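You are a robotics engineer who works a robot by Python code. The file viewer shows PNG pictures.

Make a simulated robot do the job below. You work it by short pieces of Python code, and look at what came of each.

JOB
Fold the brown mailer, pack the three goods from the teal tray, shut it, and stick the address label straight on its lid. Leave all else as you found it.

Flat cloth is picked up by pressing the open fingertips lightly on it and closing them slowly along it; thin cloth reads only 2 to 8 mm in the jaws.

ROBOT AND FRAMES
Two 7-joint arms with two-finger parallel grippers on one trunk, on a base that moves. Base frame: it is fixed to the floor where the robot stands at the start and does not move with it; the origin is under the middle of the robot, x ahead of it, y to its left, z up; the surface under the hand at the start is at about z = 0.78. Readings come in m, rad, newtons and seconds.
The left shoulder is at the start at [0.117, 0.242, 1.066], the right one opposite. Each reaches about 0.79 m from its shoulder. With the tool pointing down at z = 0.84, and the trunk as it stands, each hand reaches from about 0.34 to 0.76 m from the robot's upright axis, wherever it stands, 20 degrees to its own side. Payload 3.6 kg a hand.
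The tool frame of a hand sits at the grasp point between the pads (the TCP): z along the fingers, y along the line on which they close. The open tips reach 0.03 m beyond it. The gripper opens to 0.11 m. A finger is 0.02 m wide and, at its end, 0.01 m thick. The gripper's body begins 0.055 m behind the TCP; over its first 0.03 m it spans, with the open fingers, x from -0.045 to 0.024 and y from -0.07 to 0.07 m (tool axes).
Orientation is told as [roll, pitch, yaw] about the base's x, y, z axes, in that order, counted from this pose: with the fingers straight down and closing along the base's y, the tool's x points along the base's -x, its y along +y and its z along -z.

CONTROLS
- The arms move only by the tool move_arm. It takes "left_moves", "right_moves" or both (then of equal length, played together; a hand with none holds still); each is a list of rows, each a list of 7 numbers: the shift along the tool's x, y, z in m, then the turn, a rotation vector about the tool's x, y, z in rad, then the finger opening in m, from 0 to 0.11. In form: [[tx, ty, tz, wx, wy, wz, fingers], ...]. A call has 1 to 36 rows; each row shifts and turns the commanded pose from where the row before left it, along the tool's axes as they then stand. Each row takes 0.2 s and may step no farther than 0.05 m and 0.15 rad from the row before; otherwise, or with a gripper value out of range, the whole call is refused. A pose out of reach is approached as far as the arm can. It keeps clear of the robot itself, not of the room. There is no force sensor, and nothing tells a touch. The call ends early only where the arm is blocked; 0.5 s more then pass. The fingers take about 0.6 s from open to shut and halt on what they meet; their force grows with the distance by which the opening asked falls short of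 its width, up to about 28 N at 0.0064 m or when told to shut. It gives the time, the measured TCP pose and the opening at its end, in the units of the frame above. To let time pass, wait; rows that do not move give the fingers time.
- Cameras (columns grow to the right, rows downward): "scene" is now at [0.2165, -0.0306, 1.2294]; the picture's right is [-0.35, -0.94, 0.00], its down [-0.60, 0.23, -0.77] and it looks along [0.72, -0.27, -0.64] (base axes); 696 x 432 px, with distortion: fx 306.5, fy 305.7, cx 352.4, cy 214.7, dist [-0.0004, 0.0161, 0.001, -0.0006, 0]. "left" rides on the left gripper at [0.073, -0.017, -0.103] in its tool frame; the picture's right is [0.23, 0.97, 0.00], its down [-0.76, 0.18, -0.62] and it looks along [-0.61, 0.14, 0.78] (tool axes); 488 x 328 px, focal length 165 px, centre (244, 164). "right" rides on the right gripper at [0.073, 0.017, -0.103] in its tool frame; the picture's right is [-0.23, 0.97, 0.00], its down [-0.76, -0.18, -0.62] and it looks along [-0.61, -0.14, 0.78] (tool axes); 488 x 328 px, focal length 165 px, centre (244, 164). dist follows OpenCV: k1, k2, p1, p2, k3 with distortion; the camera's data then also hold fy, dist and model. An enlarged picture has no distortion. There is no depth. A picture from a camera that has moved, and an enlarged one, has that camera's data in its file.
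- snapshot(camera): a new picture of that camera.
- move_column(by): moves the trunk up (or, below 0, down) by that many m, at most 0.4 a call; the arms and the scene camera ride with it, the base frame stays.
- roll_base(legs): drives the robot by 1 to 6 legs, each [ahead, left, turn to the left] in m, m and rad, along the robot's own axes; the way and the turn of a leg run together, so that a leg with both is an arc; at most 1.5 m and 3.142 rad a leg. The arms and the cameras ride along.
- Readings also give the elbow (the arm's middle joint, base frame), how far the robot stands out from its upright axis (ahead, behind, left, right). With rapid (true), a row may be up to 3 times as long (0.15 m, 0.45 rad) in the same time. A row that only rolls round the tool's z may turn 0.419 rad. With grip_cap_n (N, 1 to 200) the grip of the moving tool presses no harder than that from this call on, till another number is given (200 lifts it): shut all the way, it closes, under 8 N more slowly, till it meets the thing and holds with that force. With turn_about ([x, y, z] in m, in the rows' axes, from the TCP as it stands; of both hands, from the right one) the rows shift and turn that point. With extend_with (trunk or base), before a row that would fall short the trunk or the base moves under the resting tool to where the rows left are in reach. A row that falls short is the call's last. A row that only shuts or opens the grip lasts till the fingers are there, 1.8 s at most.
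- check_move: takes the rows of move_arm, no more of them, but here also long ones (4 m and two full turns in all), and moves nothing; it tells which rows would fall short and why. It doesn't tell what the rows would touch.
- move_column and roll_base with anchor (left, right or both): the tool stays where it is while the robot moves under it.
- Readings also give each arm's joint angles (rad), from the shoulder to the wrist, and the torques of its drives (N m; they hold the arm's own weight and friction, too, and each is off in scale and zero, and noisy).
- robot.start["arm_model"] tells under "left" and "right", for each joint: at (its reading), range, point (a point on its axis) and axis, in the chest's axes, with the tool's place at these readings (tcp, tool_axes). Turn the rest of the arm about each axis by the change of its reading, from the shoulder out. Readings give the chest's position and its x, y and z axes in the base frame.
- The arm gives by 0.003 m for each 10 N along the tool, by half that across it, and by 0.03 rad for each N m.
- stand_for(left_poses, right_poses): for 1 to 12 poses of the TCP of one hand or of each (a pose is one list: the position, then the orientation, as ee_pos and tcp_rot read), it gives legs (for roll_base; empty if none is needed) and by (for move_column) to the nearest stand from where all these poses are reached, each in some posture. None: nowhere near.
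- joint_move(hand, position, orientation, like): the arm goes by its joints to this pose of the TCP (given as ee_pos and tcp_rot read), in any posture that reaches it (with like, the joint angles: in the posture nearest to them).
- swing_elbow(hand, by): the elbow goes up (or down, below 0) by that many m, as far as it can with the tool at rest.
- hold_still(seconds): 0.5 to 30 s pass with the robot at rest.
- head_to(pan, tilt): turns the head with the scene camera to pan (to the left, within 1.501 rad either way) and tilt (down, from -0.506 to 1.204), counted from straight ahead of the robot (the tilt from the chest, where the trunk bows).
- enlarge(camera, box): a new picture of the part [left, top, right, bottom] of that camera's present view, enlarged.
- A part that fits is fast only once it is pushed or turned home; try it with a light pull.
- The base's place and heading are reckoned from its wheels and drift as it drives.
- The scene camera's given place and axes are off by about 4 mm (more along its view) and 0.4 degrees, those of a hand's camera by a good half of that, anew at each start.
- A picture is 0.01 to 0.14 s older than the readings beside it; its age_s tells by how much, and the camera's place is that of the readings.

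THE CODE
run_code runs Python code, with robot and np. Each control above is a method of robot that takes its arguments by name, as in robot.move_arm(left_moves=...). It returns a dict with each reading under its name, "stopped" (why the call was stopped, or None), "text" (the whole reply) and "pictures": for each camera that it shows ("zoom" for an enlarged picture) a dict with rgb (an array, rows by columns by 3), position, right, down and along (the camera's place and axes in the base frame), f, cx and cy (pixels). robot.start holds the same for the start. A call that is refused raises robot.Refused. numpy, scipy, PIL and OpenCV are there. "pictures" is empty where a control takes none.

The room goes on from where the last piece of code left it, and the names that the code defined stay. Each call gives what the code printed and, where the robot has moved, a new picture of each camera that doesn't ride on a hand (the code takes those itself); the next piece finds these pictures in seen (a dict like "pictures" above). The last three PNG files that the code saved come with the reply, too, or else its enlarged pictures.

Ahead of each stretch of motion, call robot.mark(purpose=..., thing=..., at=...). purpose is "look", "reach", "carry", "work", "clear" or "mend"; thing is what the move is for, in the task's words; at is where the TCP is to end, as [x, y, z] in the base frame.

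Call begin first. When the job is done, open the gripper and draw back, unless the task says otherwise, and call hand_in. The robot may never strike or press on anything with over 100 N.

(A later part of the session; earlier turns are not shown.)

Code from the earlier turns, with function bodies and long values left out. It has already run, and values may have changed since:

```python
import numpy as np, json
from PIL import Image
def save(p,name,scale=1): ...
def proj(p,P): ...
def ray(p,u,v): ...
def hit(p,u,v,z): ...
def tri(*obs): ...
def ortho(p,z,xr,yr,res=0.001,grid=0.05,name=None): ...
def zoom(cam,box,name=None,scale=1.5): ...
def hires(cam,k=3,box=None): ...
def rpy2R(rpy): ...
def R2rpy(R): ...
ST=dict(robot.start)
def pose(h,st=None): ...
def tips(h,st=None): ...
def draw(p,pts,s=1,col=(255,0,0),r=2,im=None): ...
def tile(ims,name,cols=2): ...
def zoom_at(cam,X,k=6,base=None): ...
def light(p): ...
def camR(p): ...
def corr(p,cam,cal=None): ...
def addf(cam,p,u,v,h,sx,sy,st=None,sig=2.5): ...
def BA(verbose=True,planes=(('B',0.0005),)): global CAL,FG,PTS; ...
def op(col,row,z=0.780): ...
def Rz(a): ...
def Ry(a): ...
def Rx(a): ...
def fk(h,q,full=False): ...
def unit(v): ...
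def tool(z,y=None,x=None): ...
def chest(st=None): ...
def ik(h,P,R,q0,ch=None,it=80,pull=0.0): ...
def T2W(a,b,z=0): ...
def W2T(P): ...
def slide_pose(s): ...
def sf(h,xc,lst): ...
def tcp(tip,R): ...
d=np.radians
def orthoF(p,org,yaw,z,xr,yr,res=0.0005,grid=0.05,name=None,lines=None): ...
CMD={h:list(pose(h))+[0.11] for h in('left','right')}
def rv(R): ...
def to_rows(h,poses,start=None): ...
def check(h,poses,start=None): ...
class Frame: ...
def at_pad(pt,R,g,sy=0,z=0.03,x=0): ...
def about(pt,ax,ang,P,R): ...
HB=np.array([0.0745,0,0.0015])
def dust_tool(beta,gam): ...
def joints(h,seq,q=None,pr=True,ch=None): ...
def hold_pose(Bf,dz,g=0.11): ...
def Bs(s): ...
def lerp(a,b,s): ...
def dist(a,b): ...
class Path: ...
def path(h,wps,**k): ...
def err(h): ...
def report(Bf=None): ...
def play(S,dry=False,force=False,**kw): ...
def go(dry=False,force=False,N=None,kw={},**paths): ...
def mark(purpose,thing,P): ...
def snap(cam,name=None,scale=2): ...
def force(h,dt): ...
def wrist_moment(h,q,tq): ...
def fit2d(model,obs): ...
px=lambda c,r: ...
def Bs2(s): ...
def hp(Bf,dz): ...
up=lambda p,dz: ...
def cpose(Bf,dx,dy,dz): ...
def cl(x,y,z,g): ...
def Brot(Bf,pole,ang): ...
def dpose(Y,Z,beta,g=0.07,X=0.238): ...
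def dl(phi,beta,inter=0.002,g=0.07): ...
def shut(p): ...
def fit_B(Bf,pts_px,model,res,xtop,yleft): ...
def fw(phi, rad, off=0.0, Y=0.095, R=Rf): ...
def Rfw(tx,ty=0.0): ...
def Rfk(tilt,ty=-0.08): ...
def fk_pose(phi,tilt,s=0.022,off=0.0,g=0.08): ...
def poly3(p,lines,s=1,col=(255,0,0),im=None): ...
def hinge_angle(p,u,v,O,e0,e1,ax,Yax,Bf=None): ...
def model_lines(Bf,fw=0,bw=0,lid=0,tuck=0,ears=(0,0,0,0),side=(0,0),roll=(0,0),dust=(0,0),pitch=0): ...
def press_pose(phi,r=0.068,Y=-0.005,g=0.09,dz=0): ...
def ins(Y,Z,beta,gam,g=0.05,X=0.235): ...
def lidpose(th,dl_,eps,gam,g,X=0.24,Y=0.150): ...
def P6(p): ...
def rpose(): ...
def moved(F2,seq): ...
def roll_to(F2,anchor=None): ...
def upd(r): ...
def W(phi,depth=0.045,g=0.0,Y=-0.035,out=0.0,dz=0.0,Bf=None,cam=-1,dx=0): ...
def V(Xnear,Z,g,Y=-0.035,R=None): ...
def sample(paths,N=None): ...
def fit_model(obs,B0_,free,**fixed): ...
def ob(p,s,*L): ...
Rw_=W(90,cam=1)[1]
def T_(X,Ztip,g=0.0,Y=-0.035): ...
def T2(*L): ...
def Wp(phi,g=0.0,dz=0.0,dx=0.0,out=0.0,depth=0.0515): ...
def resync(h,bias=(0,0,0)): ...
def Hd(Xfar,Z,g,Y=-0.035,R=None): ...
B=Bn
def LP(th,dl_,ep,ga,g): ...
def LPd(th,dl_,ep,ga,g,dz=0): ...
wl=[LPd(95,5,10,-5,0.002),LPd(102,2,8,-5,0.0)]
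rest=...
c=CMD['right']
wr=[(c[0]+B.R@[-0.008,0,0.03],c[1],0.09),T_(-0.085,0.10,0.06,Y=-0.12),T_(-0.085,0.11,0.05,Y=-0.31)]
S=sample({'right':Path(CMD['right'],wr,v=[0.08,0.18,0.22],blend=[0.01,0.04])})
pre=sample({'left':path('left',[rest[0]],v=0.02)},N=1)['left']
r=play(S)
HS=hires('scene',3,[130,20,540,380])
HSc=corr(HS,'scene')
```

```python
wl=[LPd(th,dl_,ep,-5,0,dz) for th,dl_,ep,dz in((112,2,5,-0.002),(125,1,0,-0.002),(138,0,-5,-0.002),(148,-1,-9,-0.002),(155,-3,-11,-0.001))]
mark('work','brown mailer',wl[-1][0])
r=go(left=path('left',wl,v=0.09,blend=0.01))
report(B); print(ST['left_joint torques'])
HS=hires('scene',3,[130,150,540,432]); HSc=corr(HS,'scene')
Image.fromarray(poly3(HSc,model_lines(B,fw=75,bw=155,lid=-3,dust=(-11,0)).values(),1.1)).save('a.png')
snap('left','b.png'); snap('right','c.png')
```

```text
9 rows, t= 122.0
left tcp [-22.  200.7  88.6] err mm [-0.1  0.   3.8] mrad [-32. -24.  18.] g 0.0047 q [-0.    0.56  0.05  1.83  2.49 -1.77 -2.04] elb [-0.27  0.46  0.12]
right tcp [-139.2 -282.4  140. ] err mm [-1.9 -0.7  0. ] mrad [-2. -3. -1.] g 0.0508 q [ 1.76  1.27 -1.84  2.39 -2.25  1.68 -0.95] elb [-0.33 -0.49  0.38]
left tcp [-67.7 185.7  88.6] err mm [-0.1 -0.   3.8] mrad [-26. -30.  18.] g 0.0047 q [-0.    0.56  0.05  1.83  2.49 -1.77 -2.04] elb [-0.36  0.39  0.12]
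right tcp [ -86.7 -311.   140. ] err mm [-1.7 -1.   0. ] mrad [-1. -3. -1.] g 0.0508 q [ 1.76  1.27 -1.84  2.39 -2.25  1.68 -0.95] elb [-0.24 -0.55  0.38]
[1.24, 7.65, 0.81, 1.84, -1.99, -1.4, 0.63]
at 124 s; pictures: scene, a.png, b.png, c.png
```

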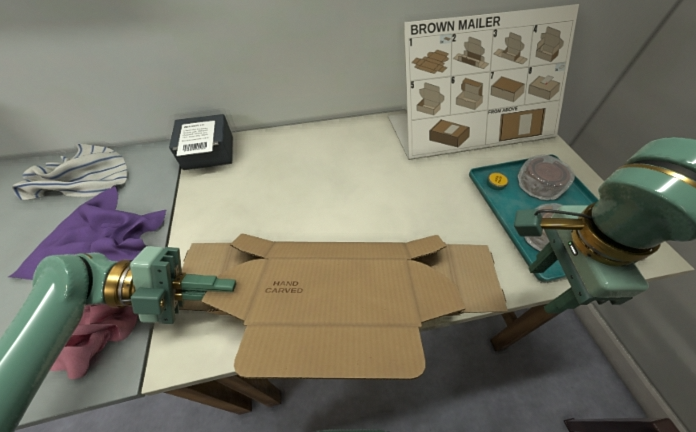

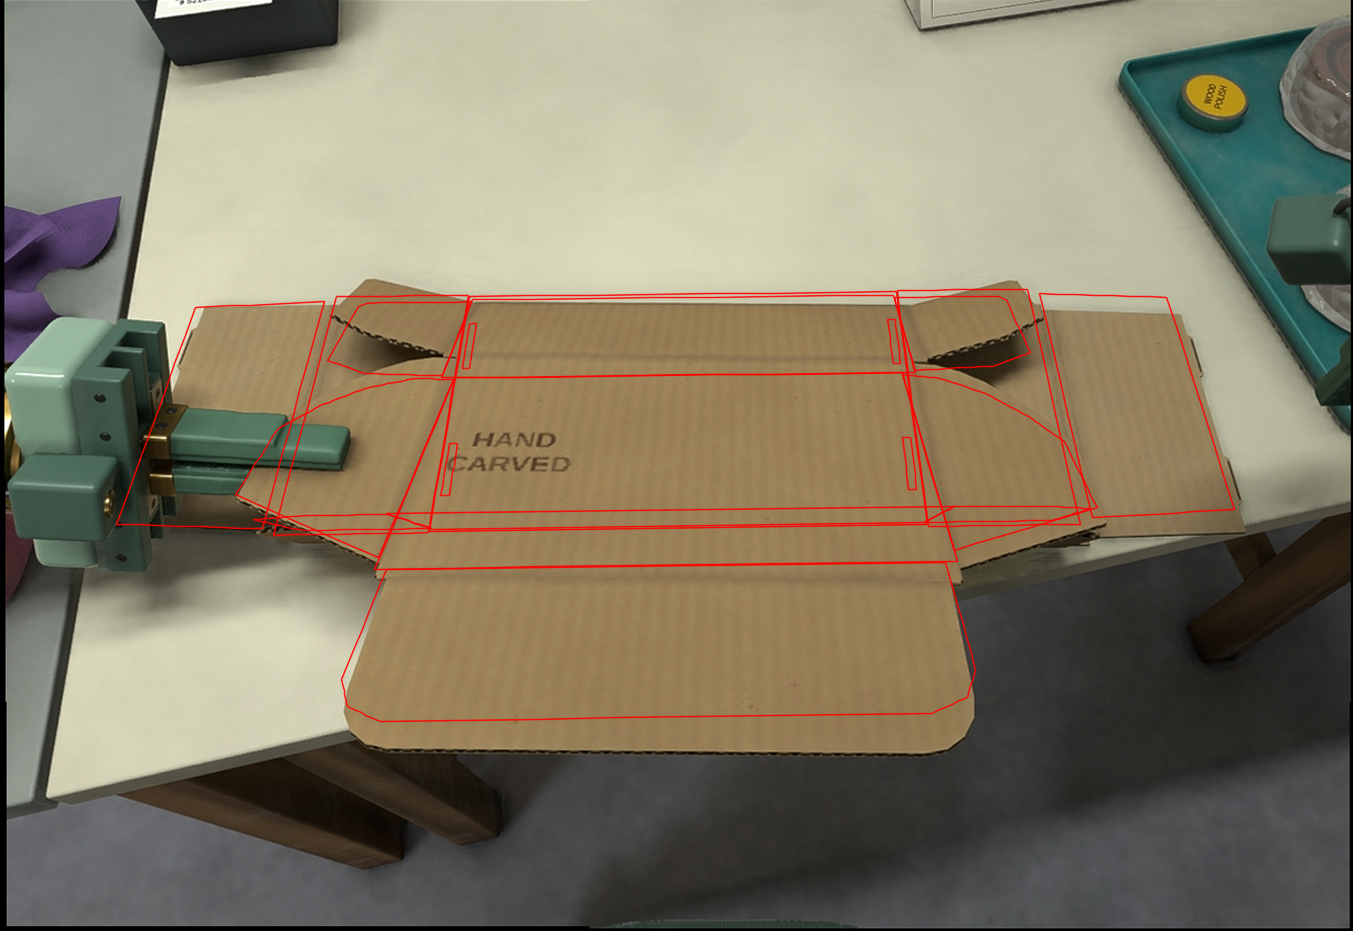

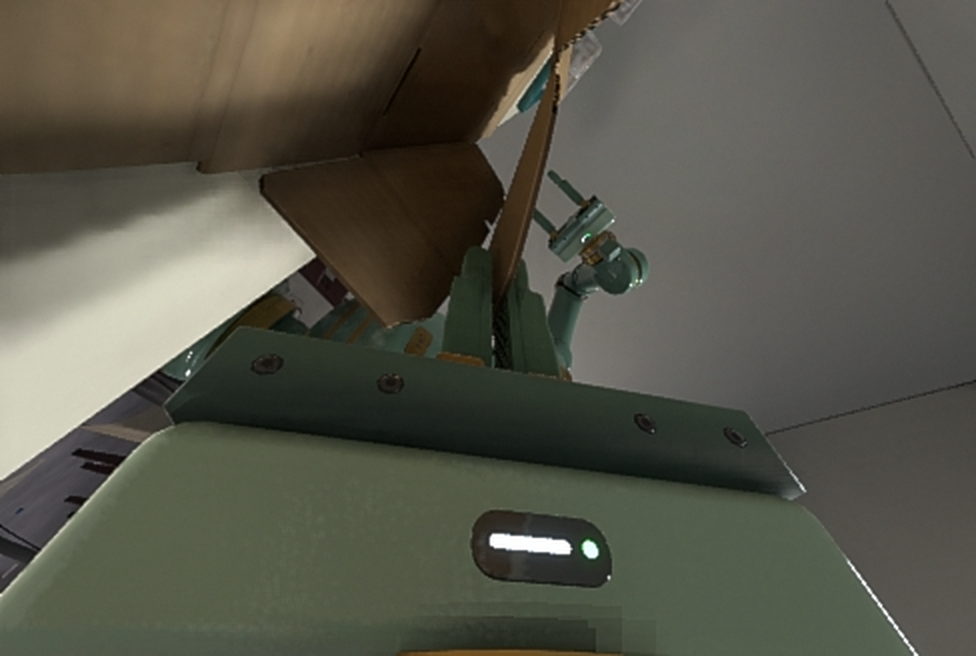

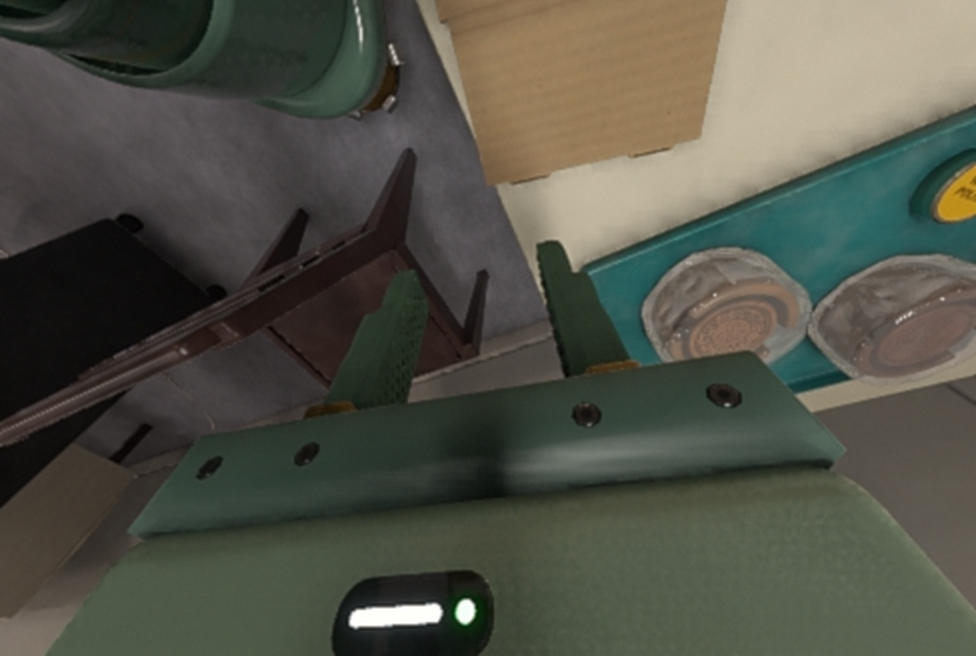

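```python
Bn,kw=fit_model(ob(HSc,1.1,('inL',2,203,308),('inR',2,1181,314),('inR',1,1244,532),('outR',2,1040,309),('eBL',2,366,281),('eBL',3,333,317),('eBL',5,443,355),('eBR',2,1023,283),('eBR',3,1043,317),('eBR',5,929,360),
 ('lid',1,377,577),('lid',2,961,582),('lid',0,456,358),('lid',3,905,361),('dR',5,1105,526),('dL',5,237,495),('tuck',3,378,751),('tuck',4,935,754),('base',1,468,302),('base',2,897,305)),B,{'bw':135,'lid':20,'tuck':0,'ears:2':-20,'ears:3':-20,'dust:0':-5,'dust:1':0,'pitch':0},fw=75)
zoom('scene',[220,220,300,270],'a.png'); zoom('scene',[390,220,470,270],'b.png')
p=zoom('left',[120,0,330,170],'c.png',2.5)
```

```text
shift mm/deg [-7.1 -3.7 -1.2] {'bw': np.float64(142.8), 'lid': np.float64(16.1), 'tuck': np.float64(-0.0), 'ears:2': np.float64(-14.5), 'ears:3': np.float64(-16.1), 'dust:0': np.float64(-11.2), 'dust:1': np.float64(1.4), 'pitch': np.float64(-0.3)} res mm [-0.3, 0.1, -0.6, 0.7, 1.1, 1.2, -0.6, -3.0, -0.7, 0.5, -2.1, -0.9, 0.3, 1.0, -4.4, 0.2, -0.3, 0.2, -1.5, 0.0, -0.1, 0.2, 0.1, -0.1, 0.6, -0.0, 4.2, 0.1, -0.3, -0.1, -0.4, 0.0, 1.9, -0.7, -1.8, -0.1, 5.4, -0.1, 5.8, -0.1]
at 124 s; pictures: a.png, b.png, c.png
```

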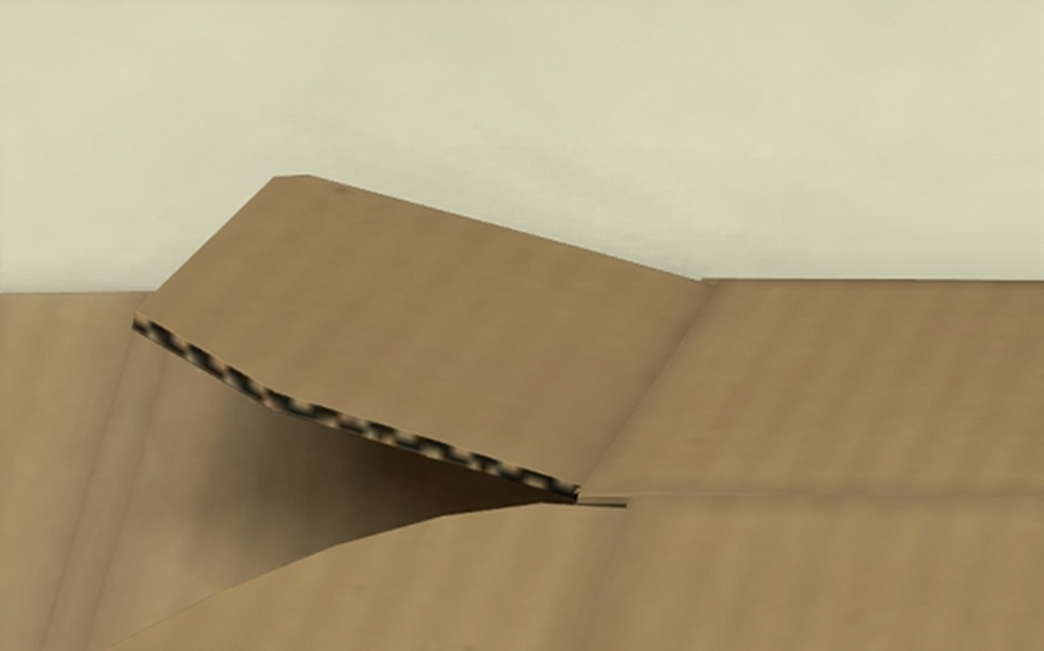

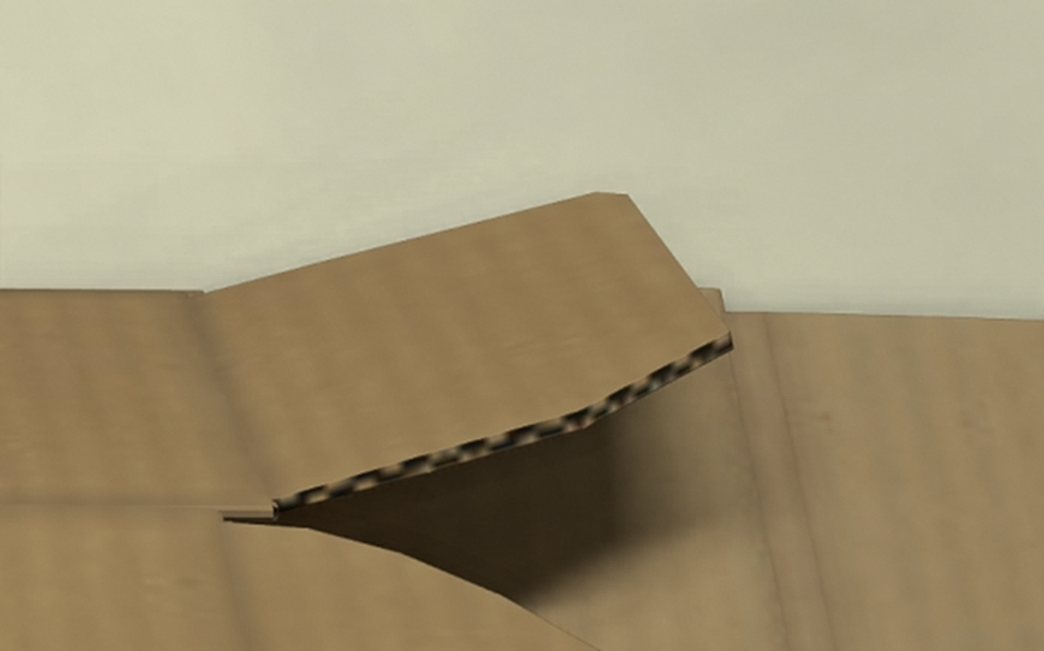

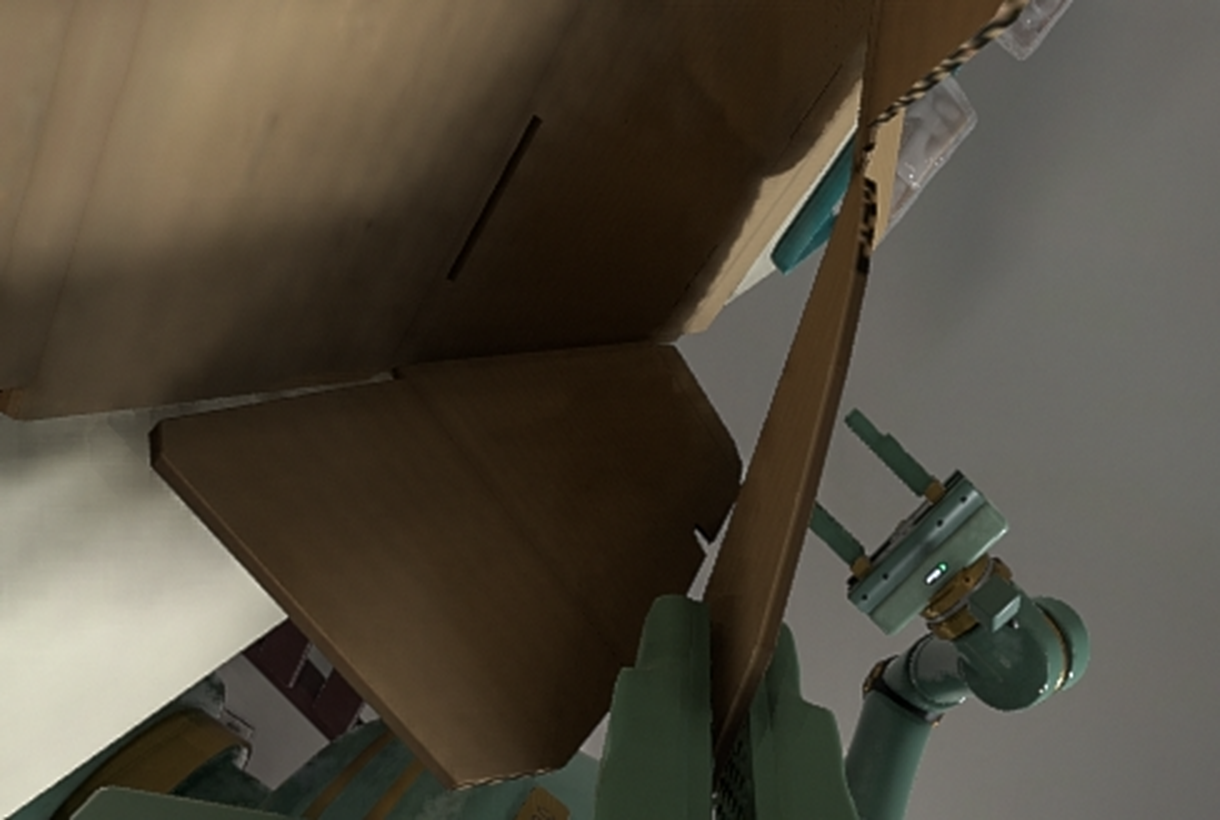

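```python
B=Bn
P,R=pose('left'); tip=B.inv(P+0.03*R[:,2]); th=d(142.8); C=HB+0.0805*np.array([np.cos(th),0,np.sin(th)])
print('tip',tip,'from lid crease',np.linalg.norm((tip-C)[[0,2]]),np.degrees(np.arctan2(*(tip-C)[[2,0]])))
Rl=B.R.T@R; print(np.round(Rl,3))
Xg=0.155+np.linalg.norm((tip-C)[[0,2]]); Yg=tip[1]
def LP(th,dl_,ep,ga,g): return lidpose(th,dl_,ep,ga,g,X=Xg,Y=Yg)
for a in ((143,13,-11,-5),(143,9,-11,-5)):
    p=LP(*a,0); print(np.round(B.inv(p[0]),4),np.round(rv(p[1]@R.T),3))
print(B.inv(P))
Rpr=W(90,cam=1)[1]
def PB(th,dz=0.0,Y=-0.02):
    C=HB+0.0805*np.array([np.cos(d(th)),0,np.sin(d(th))])
    return (at_pad(B.p([C[0]+0.006,Y,C[2]+0.003+dz]),Rpr,0),Rpr,0.0)
wr=[(at_pad(B.p([0.0,-0.2,0.13]),Rpr,0),Rpr,0.01),PB(143,0.05),PB(143,0.004)]
print(check('right',wr+[PB(155),PB(168)]))
mark('reach','brown mailer',wr[-1][0])
r=go(right=path('right',wr,v=[0.22,0.22,0.08],blend=[0.05,0.025]))
snap('right','a.png')
```

```text
tip [-0.06354428  0.15861458  0.08311444] from lid crease 0.08093221520463738 155.97976011237859
[[ 0.897  0.441  0.032]
 [ 0.109 -0.15  -0.983]
 [-0.429  0.885 -0.183]]
[-0.0611  0.1873  0.0952] [ 0.01  -0.047 -0.038]
[-0.0578  0.1873  0.1   ] [ 0.036  0.018 -0.039]
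[-0.06449365  0.18809351  0.0886    ]
every row is in reach
11 rows, t= 126.5
left tcp [-23.7 201.4  87.1] err mm [-1.9  0.7  2.3] mrad [-25. -19.   5.] g 0.0036 q [ 0.    0.57  0.04  1.83  2.49 -1.78 -2.03] elb [-0.26  0.46  0.13]
right tcp [ 11.3 -19.4  86.6] err mm [ 0.   0.5 -0.3] mrad [ 5.  3. -0.] g 0.0002 q [ 1.57  0.21 -1.74  1.68 -2.24  1.66 -0.57] elb [-0.09 -0.28  0.34]
at 126 s; pictures: scene, a.png
```

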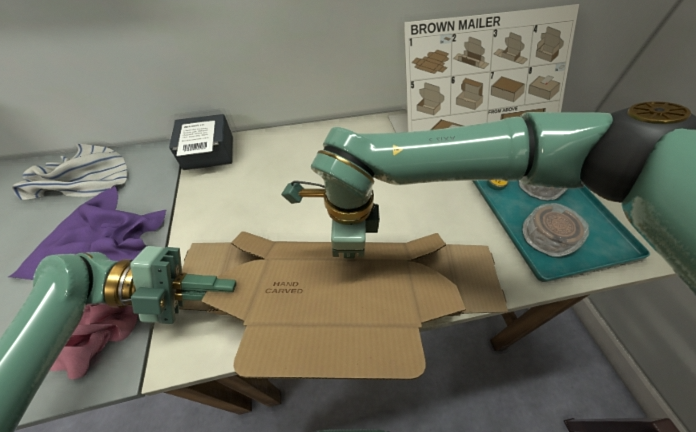

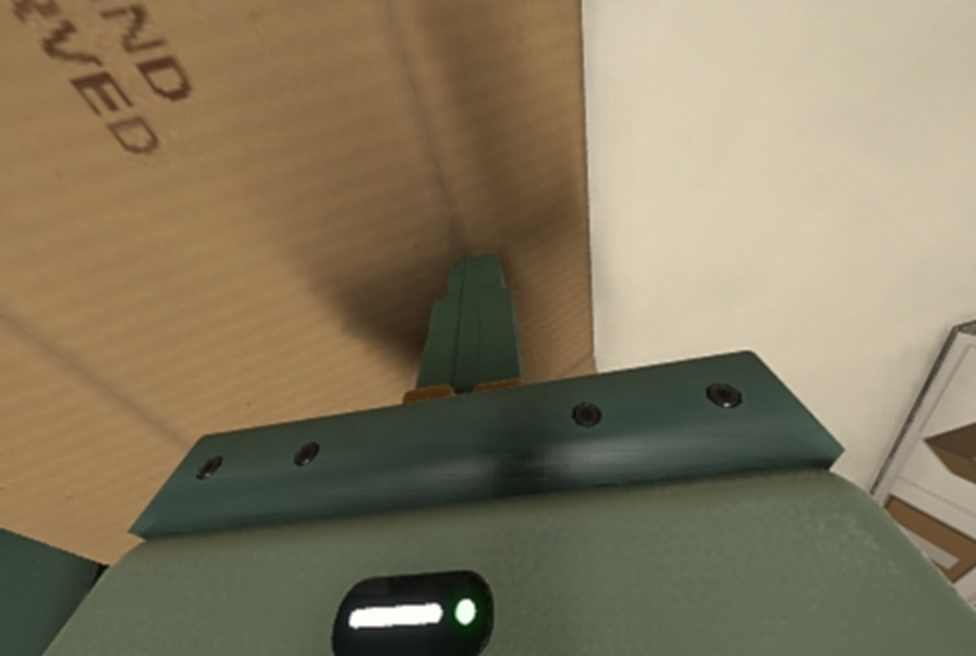

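```python
def Cc(th): return HB+0.0805*np.array([np.cos(d(th)),0,np.sin(d(th))])
def follow(p0,th0,la0,th,la,g):
    P=B.inv(p0[0]); R=B.R.T@p0[1]
    P,R=about(Cc(th0),[0,-1,0],d(la-la0),P,R); return B.pose(P+Cc(th)-Cc(th0),R,g)
L143=tuple(CMD['left'])
steps=((143,155),(150,153),(158,150),(168,146))
wl=[follow(L143,143,155,th,la,0.003) for th,la in steps]; wr=[PB(th,-0.001 if th>143 else 0) for th,la in steps]
N=8
S={'left':[],'right':[]}
for k in range(1,N+1):
    s=k/N; s=s*s*(3-2*s)*0.5+0.5*s; th=141+27*s; la=np.interp(th,[143,150,158,168],[155,153,150,146])
    S['left'].append(follow(L143,143,155,max(th,143),la,0.003)); S['right'].append(PB(th,-0.002*s))
mark('work','brown mailer',S['right'][-1][0])
r=play(S); report(B); print(ST['right_joint torques'],ST['left_joint torques'])
HS=hires('scene',3,[130,150,540,432]); HSc=corr(HS,'scene')
Image.fromarray(poly3(HSc,model_lines(B,fw=75,bw=168,lid=-22,dust=(-11,0)).values(),1.1)).save('a.png')
snap('left','b.png')
```

```text
8 rows, t= 128.5
left tcp [-33.  202.5  69.4] err mm [-3.2  0.1  5. ] mrad [-27. -27.   8.] g 0.0092 q [-0.    0.59 -0.01  1.78  2.51 -1.77 -1.96] elb [-0.27  0.46  0.13]
right tcp [  1.1 -18.   65.1] err mm [ 4.  -1.2 15.9] mrad [  1. -14.  -2.] g 0.0002 q [ 1.53  0.21 -1.77  1.69 -2.29  1.62 -0.52] elb [-0.1  -0.28  0.32]
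left tcp [-75.6 187.5  69.4] err mm [-3.2 -0.7  5. ] mrad [-21. -32.   8.] g 0.0092 q [-0.    0.59 -0.01  1.78  2.51 -1.77 -1.96] elb [-0.36  0.39  0.13]
right tcp [  5.9 -20.3  65.1] err mm [ 4.2 -0.3 15.9] mrad [  4. -13.  -2.] g 0.0002 q [ 1.53  0.21 -1.77  1.69 -2.29  1.62 -0.52] elb [-0.03 -0.3   0.32]
[-2.1, -2.86, -3.92, 2.68, 1.49, -0.47, 0.01] [3.41, 7.09, 2.4, 0.82, -2.21, 0.16, 0.65]
at 131 s; pictures: scene, a.png, b.png
```

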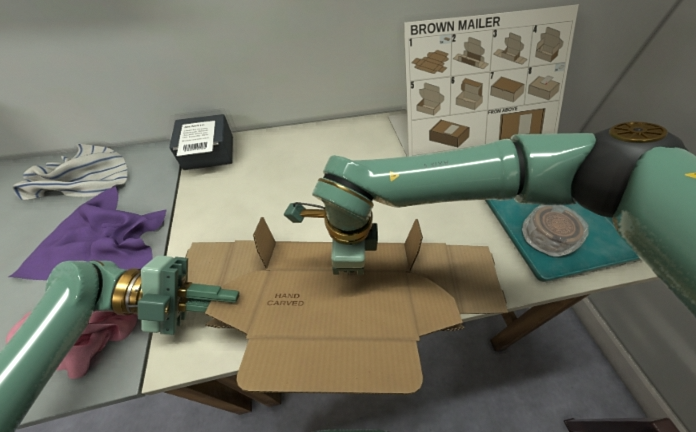

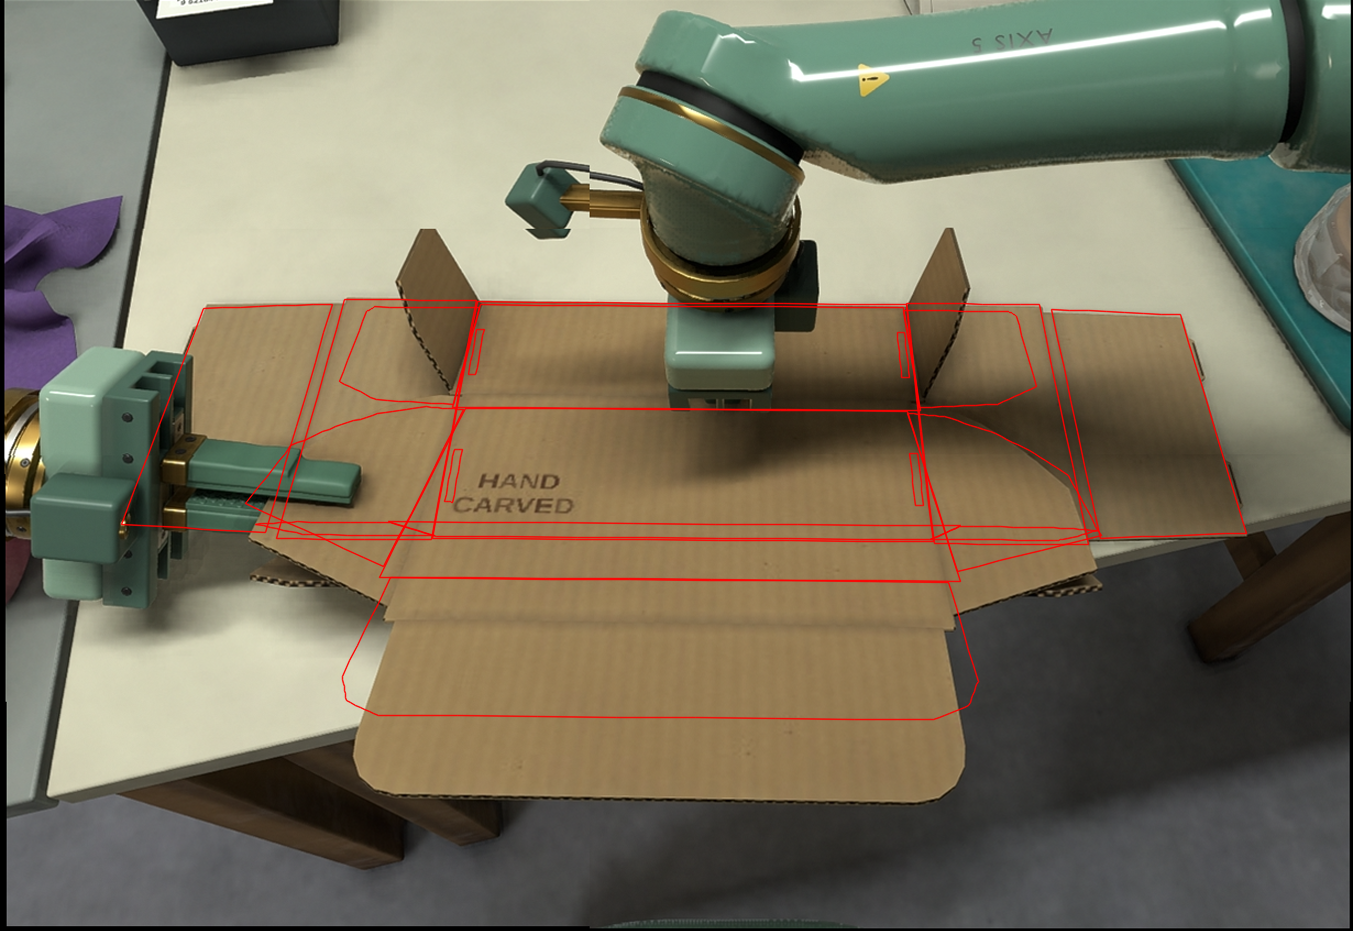

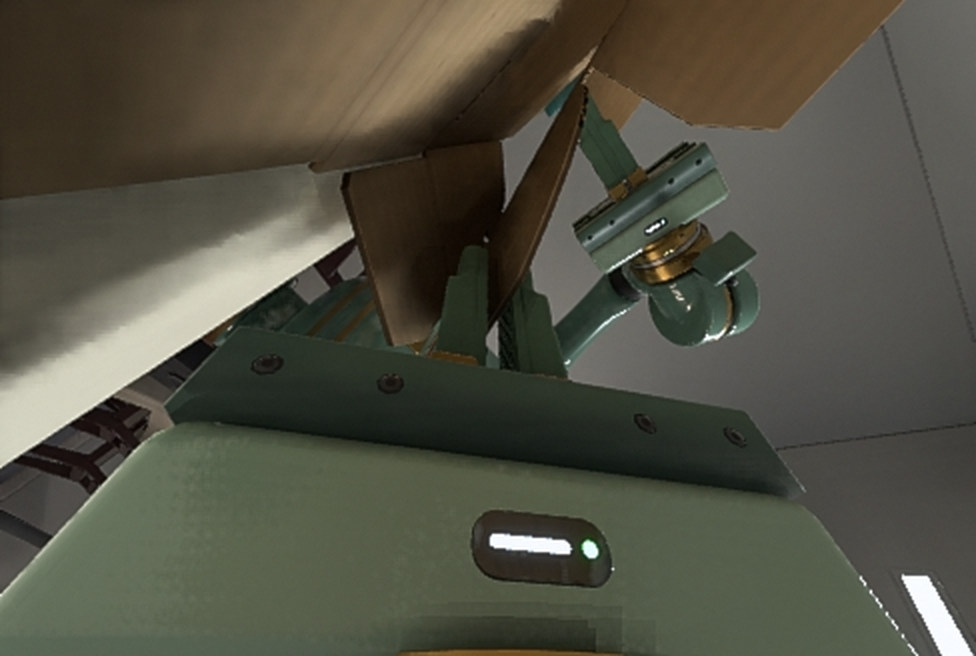

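```python
import inspect
report(B)
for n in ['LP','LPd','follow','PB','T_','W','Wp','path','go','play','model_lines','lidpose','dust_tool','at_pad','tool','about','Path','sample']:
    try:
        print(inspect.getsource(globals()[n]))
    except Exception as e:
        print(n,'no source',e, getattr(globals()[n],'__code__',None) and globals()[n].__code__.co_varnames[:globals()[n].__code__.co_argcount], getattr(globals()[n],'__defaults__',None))
```

```text
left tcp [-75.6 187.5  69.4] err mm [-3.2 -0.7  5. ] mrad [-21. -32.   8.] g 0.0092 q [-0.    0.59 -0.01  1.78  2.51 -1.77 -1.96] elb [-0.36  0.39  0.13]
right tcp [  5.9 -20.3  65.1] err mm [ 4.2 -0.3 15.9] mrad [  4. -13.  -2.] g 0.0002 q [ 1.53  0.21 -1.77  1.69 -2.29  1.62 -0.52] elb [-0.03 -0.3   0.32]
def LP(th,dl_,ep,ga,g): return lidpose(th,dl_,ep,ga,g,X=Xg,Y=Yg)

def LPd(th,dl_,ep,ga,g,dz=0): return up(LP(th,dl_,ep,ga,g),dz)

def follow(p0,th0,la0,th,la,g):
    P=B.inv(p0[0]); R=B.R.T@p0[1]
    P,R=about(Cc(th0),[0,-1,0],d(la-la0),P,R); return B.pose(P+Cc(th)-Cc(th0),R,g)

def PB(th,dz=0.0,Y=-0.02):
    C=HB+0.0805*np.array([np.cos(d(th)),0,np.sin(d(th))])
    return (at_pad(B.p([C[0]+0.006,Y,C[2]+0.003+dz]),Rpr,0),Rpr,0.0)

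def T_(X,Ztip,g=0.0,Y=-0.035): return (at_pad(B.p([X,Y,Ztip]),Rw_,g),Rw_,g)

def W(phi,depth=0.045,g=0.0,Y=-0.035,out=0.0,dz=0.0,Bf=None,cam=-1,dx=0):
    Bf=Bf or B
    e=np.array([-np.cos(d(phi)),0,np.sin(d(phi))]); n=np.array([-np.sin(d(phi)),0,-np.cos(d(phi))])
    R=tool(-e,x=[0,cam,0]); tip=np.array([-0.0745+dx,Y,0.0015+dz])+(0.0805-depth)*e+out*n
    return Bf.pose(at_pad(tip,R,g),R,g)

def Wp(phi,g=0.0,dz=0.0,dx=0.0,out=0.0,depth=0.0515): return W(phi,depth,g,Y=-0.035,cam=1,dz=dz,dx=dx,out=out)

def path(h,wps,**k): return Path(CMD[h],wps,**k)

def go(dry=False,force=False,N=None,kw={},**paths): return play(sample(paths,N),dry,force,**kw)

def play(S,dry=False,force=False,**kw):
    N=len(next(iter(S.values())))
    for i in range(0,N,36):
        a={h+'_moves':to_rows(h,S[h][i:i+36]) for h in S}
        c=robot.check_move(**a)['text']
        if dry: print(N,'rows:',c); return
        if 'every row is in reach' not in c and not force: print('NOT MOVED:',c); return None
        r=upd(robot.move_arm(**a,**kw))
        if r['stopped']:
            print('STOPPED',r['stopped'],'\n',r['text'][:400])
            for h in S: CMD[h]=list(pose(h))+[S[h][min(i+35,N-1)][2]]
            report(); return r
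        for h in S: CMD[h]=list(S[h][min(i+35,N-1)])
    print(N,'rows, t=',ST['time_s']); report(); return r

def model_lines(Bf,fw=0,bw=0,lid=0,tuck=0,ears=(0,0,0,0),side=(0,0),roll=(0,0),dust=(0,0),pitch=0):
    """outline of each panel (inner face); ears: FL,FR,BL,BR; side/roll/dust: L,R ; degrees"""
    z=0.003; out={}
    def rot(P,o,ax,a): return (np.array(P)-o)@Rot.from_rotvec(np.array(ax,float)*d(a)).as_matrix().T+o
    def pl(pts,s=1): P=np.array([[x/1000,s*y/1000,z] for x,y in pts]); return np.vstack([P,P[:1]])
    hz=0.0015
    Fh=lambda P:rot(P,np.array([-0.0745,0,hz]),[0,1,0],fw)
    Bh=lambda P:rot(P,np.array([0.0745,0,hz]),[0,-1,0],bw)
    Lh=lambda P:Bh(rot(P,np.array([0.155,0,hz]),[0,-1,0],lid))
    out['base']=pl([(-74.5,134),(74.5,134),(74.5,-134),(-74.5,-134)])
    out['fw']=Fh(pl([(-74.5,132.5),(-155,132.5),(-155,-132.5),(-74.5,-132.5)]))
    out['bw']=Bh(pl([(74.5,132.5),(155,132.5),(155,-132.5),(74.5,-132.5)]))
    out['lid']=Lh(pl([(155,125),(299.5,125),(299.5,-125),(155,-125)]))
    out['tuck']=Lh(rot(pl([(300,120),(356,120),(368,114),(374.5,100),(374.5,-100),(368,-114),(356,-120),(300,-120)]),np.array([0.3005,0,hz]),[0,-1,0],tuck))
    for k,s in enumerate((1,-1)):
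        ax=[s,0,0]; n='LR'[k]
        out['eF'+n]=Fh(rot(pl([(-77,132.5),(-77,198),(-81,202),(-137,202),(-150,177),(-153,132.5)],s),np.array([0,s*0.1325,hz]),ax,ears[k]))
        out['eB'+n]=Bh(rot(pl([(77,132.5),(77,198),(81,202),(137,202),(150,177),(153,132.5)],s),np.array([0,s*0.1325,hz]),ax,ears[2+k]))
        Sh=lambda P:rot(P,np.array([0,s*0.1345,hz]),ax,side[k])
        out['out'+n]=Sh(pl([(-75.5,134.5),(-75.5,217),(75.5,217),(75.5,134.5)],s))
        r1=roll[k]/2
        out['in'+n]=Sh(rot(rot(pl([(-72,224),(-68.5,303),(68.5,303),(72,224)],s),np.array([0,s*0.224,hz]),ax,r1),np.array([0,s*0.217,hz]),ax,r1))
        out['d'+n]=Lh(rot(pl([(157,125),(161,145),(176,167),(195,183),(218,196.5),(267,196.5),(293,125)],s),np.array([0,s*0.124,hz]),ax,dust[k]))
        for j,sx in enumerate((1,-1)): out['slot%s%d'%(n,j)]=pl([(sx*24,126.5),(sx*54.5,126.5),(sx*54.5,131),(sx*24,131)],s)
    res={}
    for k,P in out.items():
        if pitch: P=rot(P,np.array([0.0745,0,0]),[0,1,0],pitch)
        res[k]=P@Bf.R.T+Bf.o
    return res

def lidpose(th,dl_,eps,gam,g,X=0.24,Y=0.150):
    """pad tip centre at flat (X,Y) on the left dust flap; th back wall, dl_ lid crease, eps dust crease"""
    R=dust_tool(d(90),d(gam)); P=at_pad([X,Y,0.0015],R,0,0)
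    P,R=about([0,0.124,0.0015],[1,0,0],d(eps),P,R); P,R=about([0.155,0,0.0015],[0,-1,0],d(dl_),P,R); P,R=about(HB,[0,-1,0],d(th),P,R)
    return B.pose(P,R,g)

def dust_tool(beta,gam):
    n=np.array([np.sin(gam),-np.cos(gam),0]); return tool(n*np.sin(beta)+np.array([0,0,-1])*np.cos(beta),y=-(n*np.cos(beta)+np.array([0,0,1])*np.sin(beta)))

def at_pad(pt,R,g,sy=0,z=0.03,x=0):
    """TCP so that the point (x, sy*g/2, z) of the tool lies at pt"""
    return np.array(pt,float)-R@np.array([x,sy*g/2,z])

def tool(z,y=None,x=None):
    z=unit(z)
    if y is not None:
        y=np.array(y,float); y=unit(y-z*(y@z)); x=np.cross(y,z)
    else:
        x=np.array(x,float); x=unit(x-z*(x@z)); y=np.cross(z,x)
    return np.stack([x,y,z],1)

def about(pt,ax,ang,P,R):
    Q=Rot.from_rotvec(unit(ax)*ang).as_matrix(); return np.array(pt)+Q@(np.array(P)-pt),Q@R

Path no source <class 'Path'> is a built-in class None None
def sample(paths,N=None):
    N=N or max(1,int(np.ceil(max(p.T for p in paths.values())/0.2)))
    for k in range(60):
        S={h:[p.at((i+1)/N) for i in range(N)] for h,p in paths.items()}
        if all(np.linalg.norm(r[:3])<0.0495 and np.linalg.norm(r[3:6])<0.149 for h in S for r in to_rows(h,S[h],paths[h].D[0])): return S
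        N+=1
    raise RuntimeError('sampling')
at 131 s; pictures: none, as the robot has not moved
```

```python
HS=hires('scene',3,[130,20,540,380]); HSc=corr(HS,'scene'); Image.fromarray(HS['rgb']).save('a.png')
snap('left','l.png'); snap('right','r.png')
for h in ('left','right'):
    print(h,'cmd',B.inv(CMD[h][0]).round(4),CMD[h][2]); print((B.R.T@CMD[h][1]).round(3))
print('L143',B.inv(L143[0]).round(4)); print((B.R.T@L143[1]).round(3)); print(Xg,Yg)
```

```text
left cmd [-0.0724  0.1881  0.0644] 0.003
[[ 0.804  0.595 -0.025]
 [ 0.104 -0.181 -0.978]
 [-0.586  0.783 -0.207]]
right cmd [ 0.0018 -0.02    0.0492] 0.0
[[-0.  1.  0.]
 [ 1. -0.  0.]
 [ 0.  0. -1.]]
L143 [-0.0644  0.1881  0.0848]
[[ 0.885  0.465  0.008]
 [ 0.104 -0.181 -0.978]
 [-0.453  0.867 -0.209]]
0.23593221520463736 0.1586145815884376
at 131 s; pictures: a.png, l.png, r.png
```

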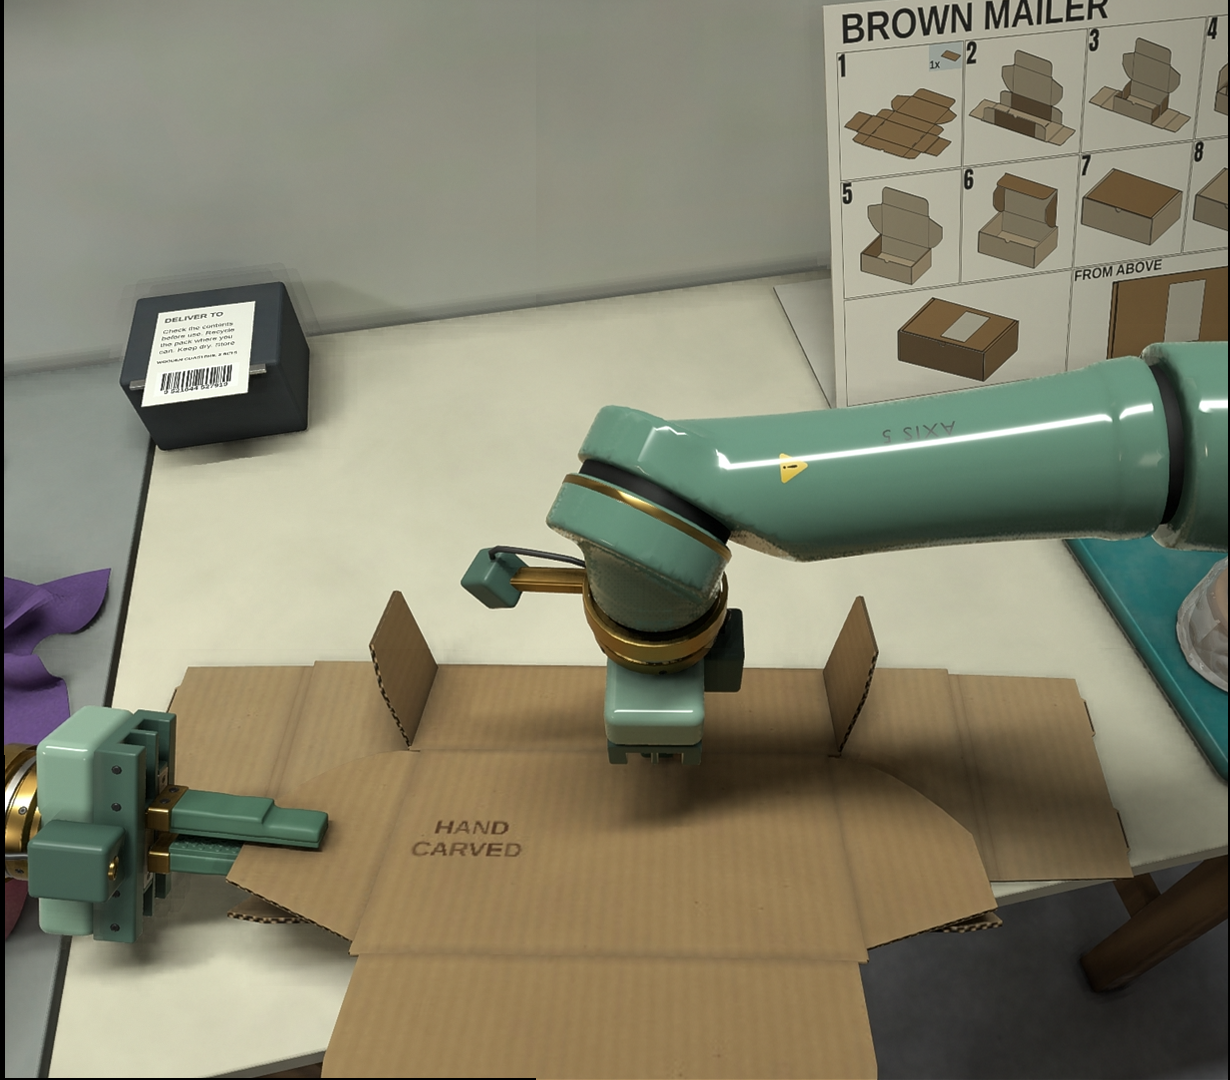

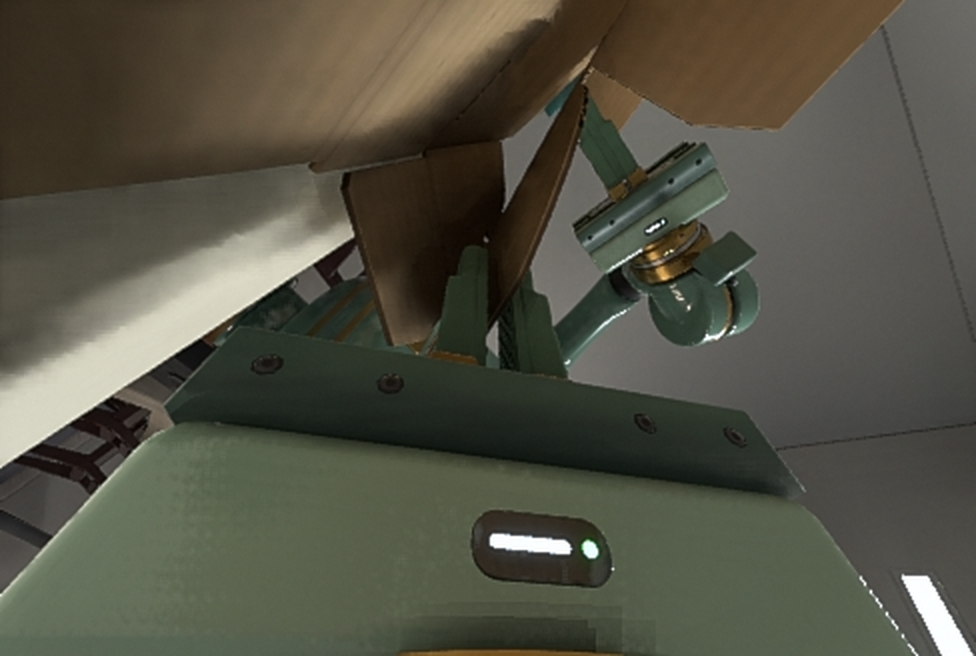

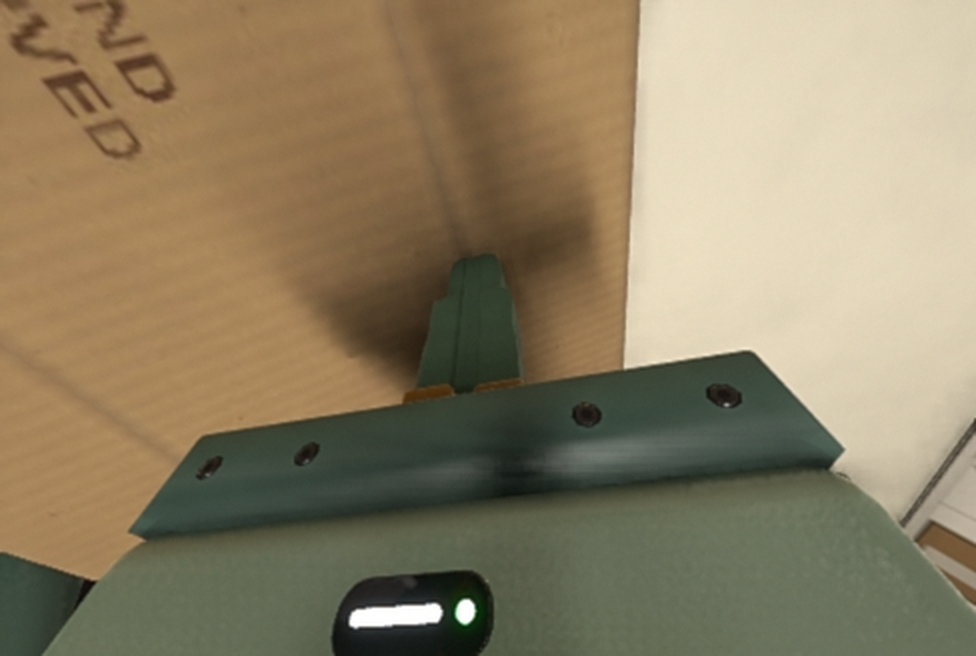

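```python
resync('right')
CMD['right'][2]=0.0
R1=(at_pad(B.p([0.012,-0.02,0.135]),Rpr,0),Rpr,0.0)
R2=(at_pad(B.p([-0.01,-0.22,0.15]),Rpr,0),Rpr,0.0)
R3=T_(-0.085,0.12,0.05,Y=-0.31)
print((B.R.T@Rw_).round(3))
mark('clear','brown mailer: back wall',R3[0])
pr=path('right',[R1,R2,R3],v=0.22,blend=0.04)
pl=path('left',[L143,L143],v=0.1)
S=sample({'right':pr})
N=len(S['right']); print(N)
L0=tuple(CMD['left'])
S['left']=[lerp(L0,L143,min(1,(i+1)/3)) for i in range(N)]
r=play(S)
report(B)
snap('scene','a.png')
```

```text
[[-0.018  1.     0.   ]
 [ 1.     0.018  0.   ]
 [ 0.     0.    -1.   ]]
11
11 rows, t= 133.2
left tcp [-24.3 200.5  85.8] err mm [-2.4 -0.2  1. ] mrad [-15. -16.  -0.] g 0.0025 q [ 0.    0.58  0.03  1.83  2.49 -1.78 -2.03] elb [-0.26  0.46  0.13]
right tcp [-154.3 -280.5  137.9] err mm [ -3.3   0.3 -12.1] mrad [ 1. 11.  1.] g 0.0503 q [ 1.77  1.3  -1.87  2.44 -2.26  1.67 -0.93] elb [-0.34 -0.49  0.39]
left tcp [-66.7 187.4  85.8] err mm [-2.3 -0.7  1. ] mrad [-11. -18.  -0.] g 0.0025 q [ 0.    0.58  0.03  1.83  2.49 -1.78 -2.03] elb [-0.36  0.39  0.13]
right tcp [ -88.3 -310.4  137.9] err mm [ -3.3  -0.4 -12.1] mrad [-1. 11.  1.] g 0.0503 q [ 1.77  1.3  -1.87  2.44 -2.26  1.67 -0.93] elb [-0.23 -0.56  0.39]
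at 133 s; pictures: scene, a.png
```

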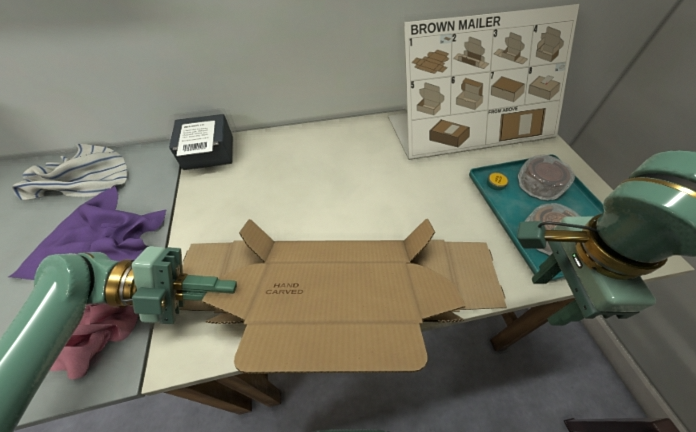

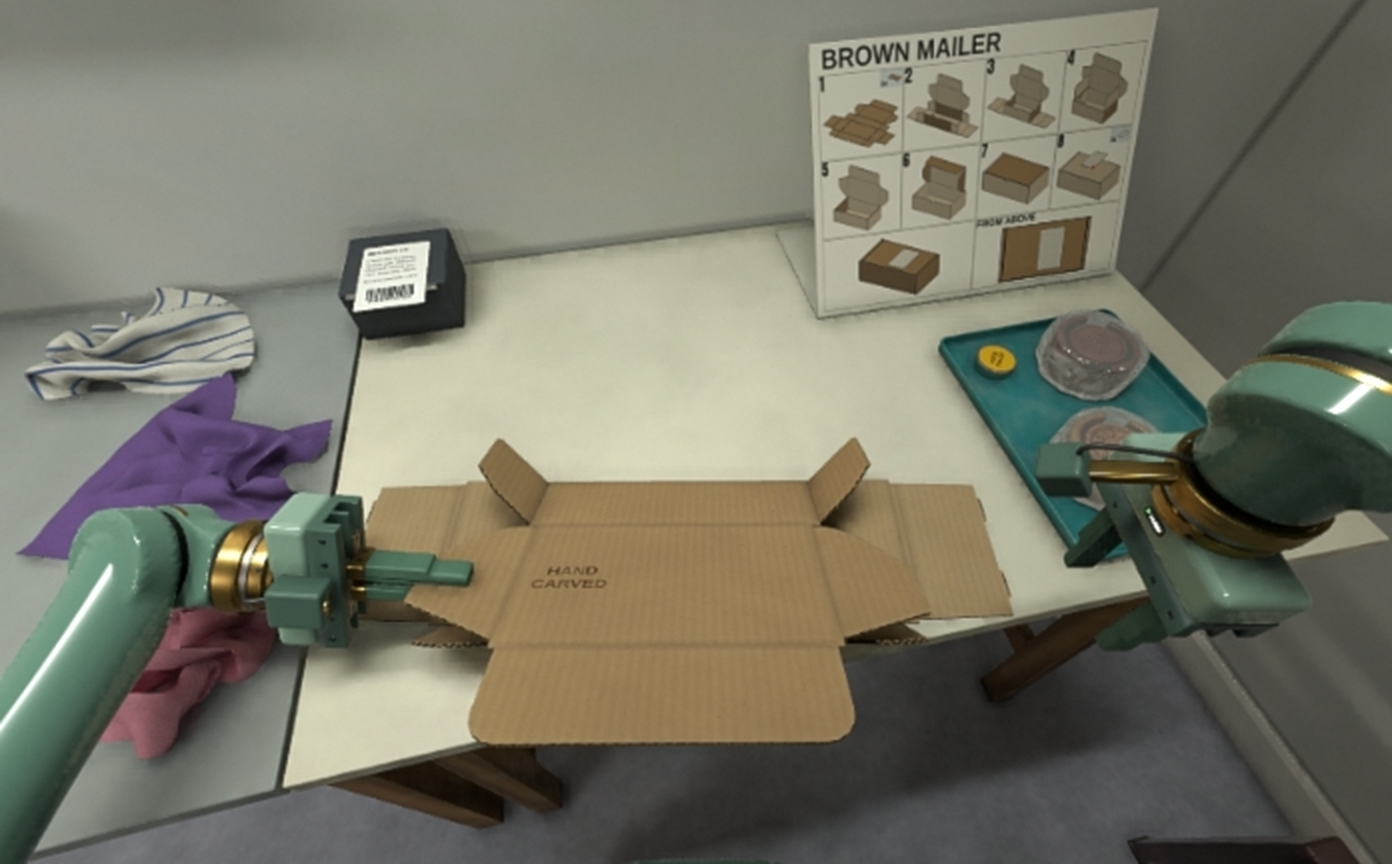

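```python
resync('right'); CMD['right'][2]=0.05
HS=hires('scene',3,[130,150,540,400]); HSc=corr(HS,'scene'); 
Image.fromarray(poly3(HSc,model_lines(B,fw=60,bw=143,lid=5,ears=(0,0,-40,-40)).values(),1.0)).save('a.png')
Image.fromarray(HS['rgb']).save('b.png')
pR=snap('right','r.png')
```

```text
at 133 s; pictures: a.png, b.png, r.png
```

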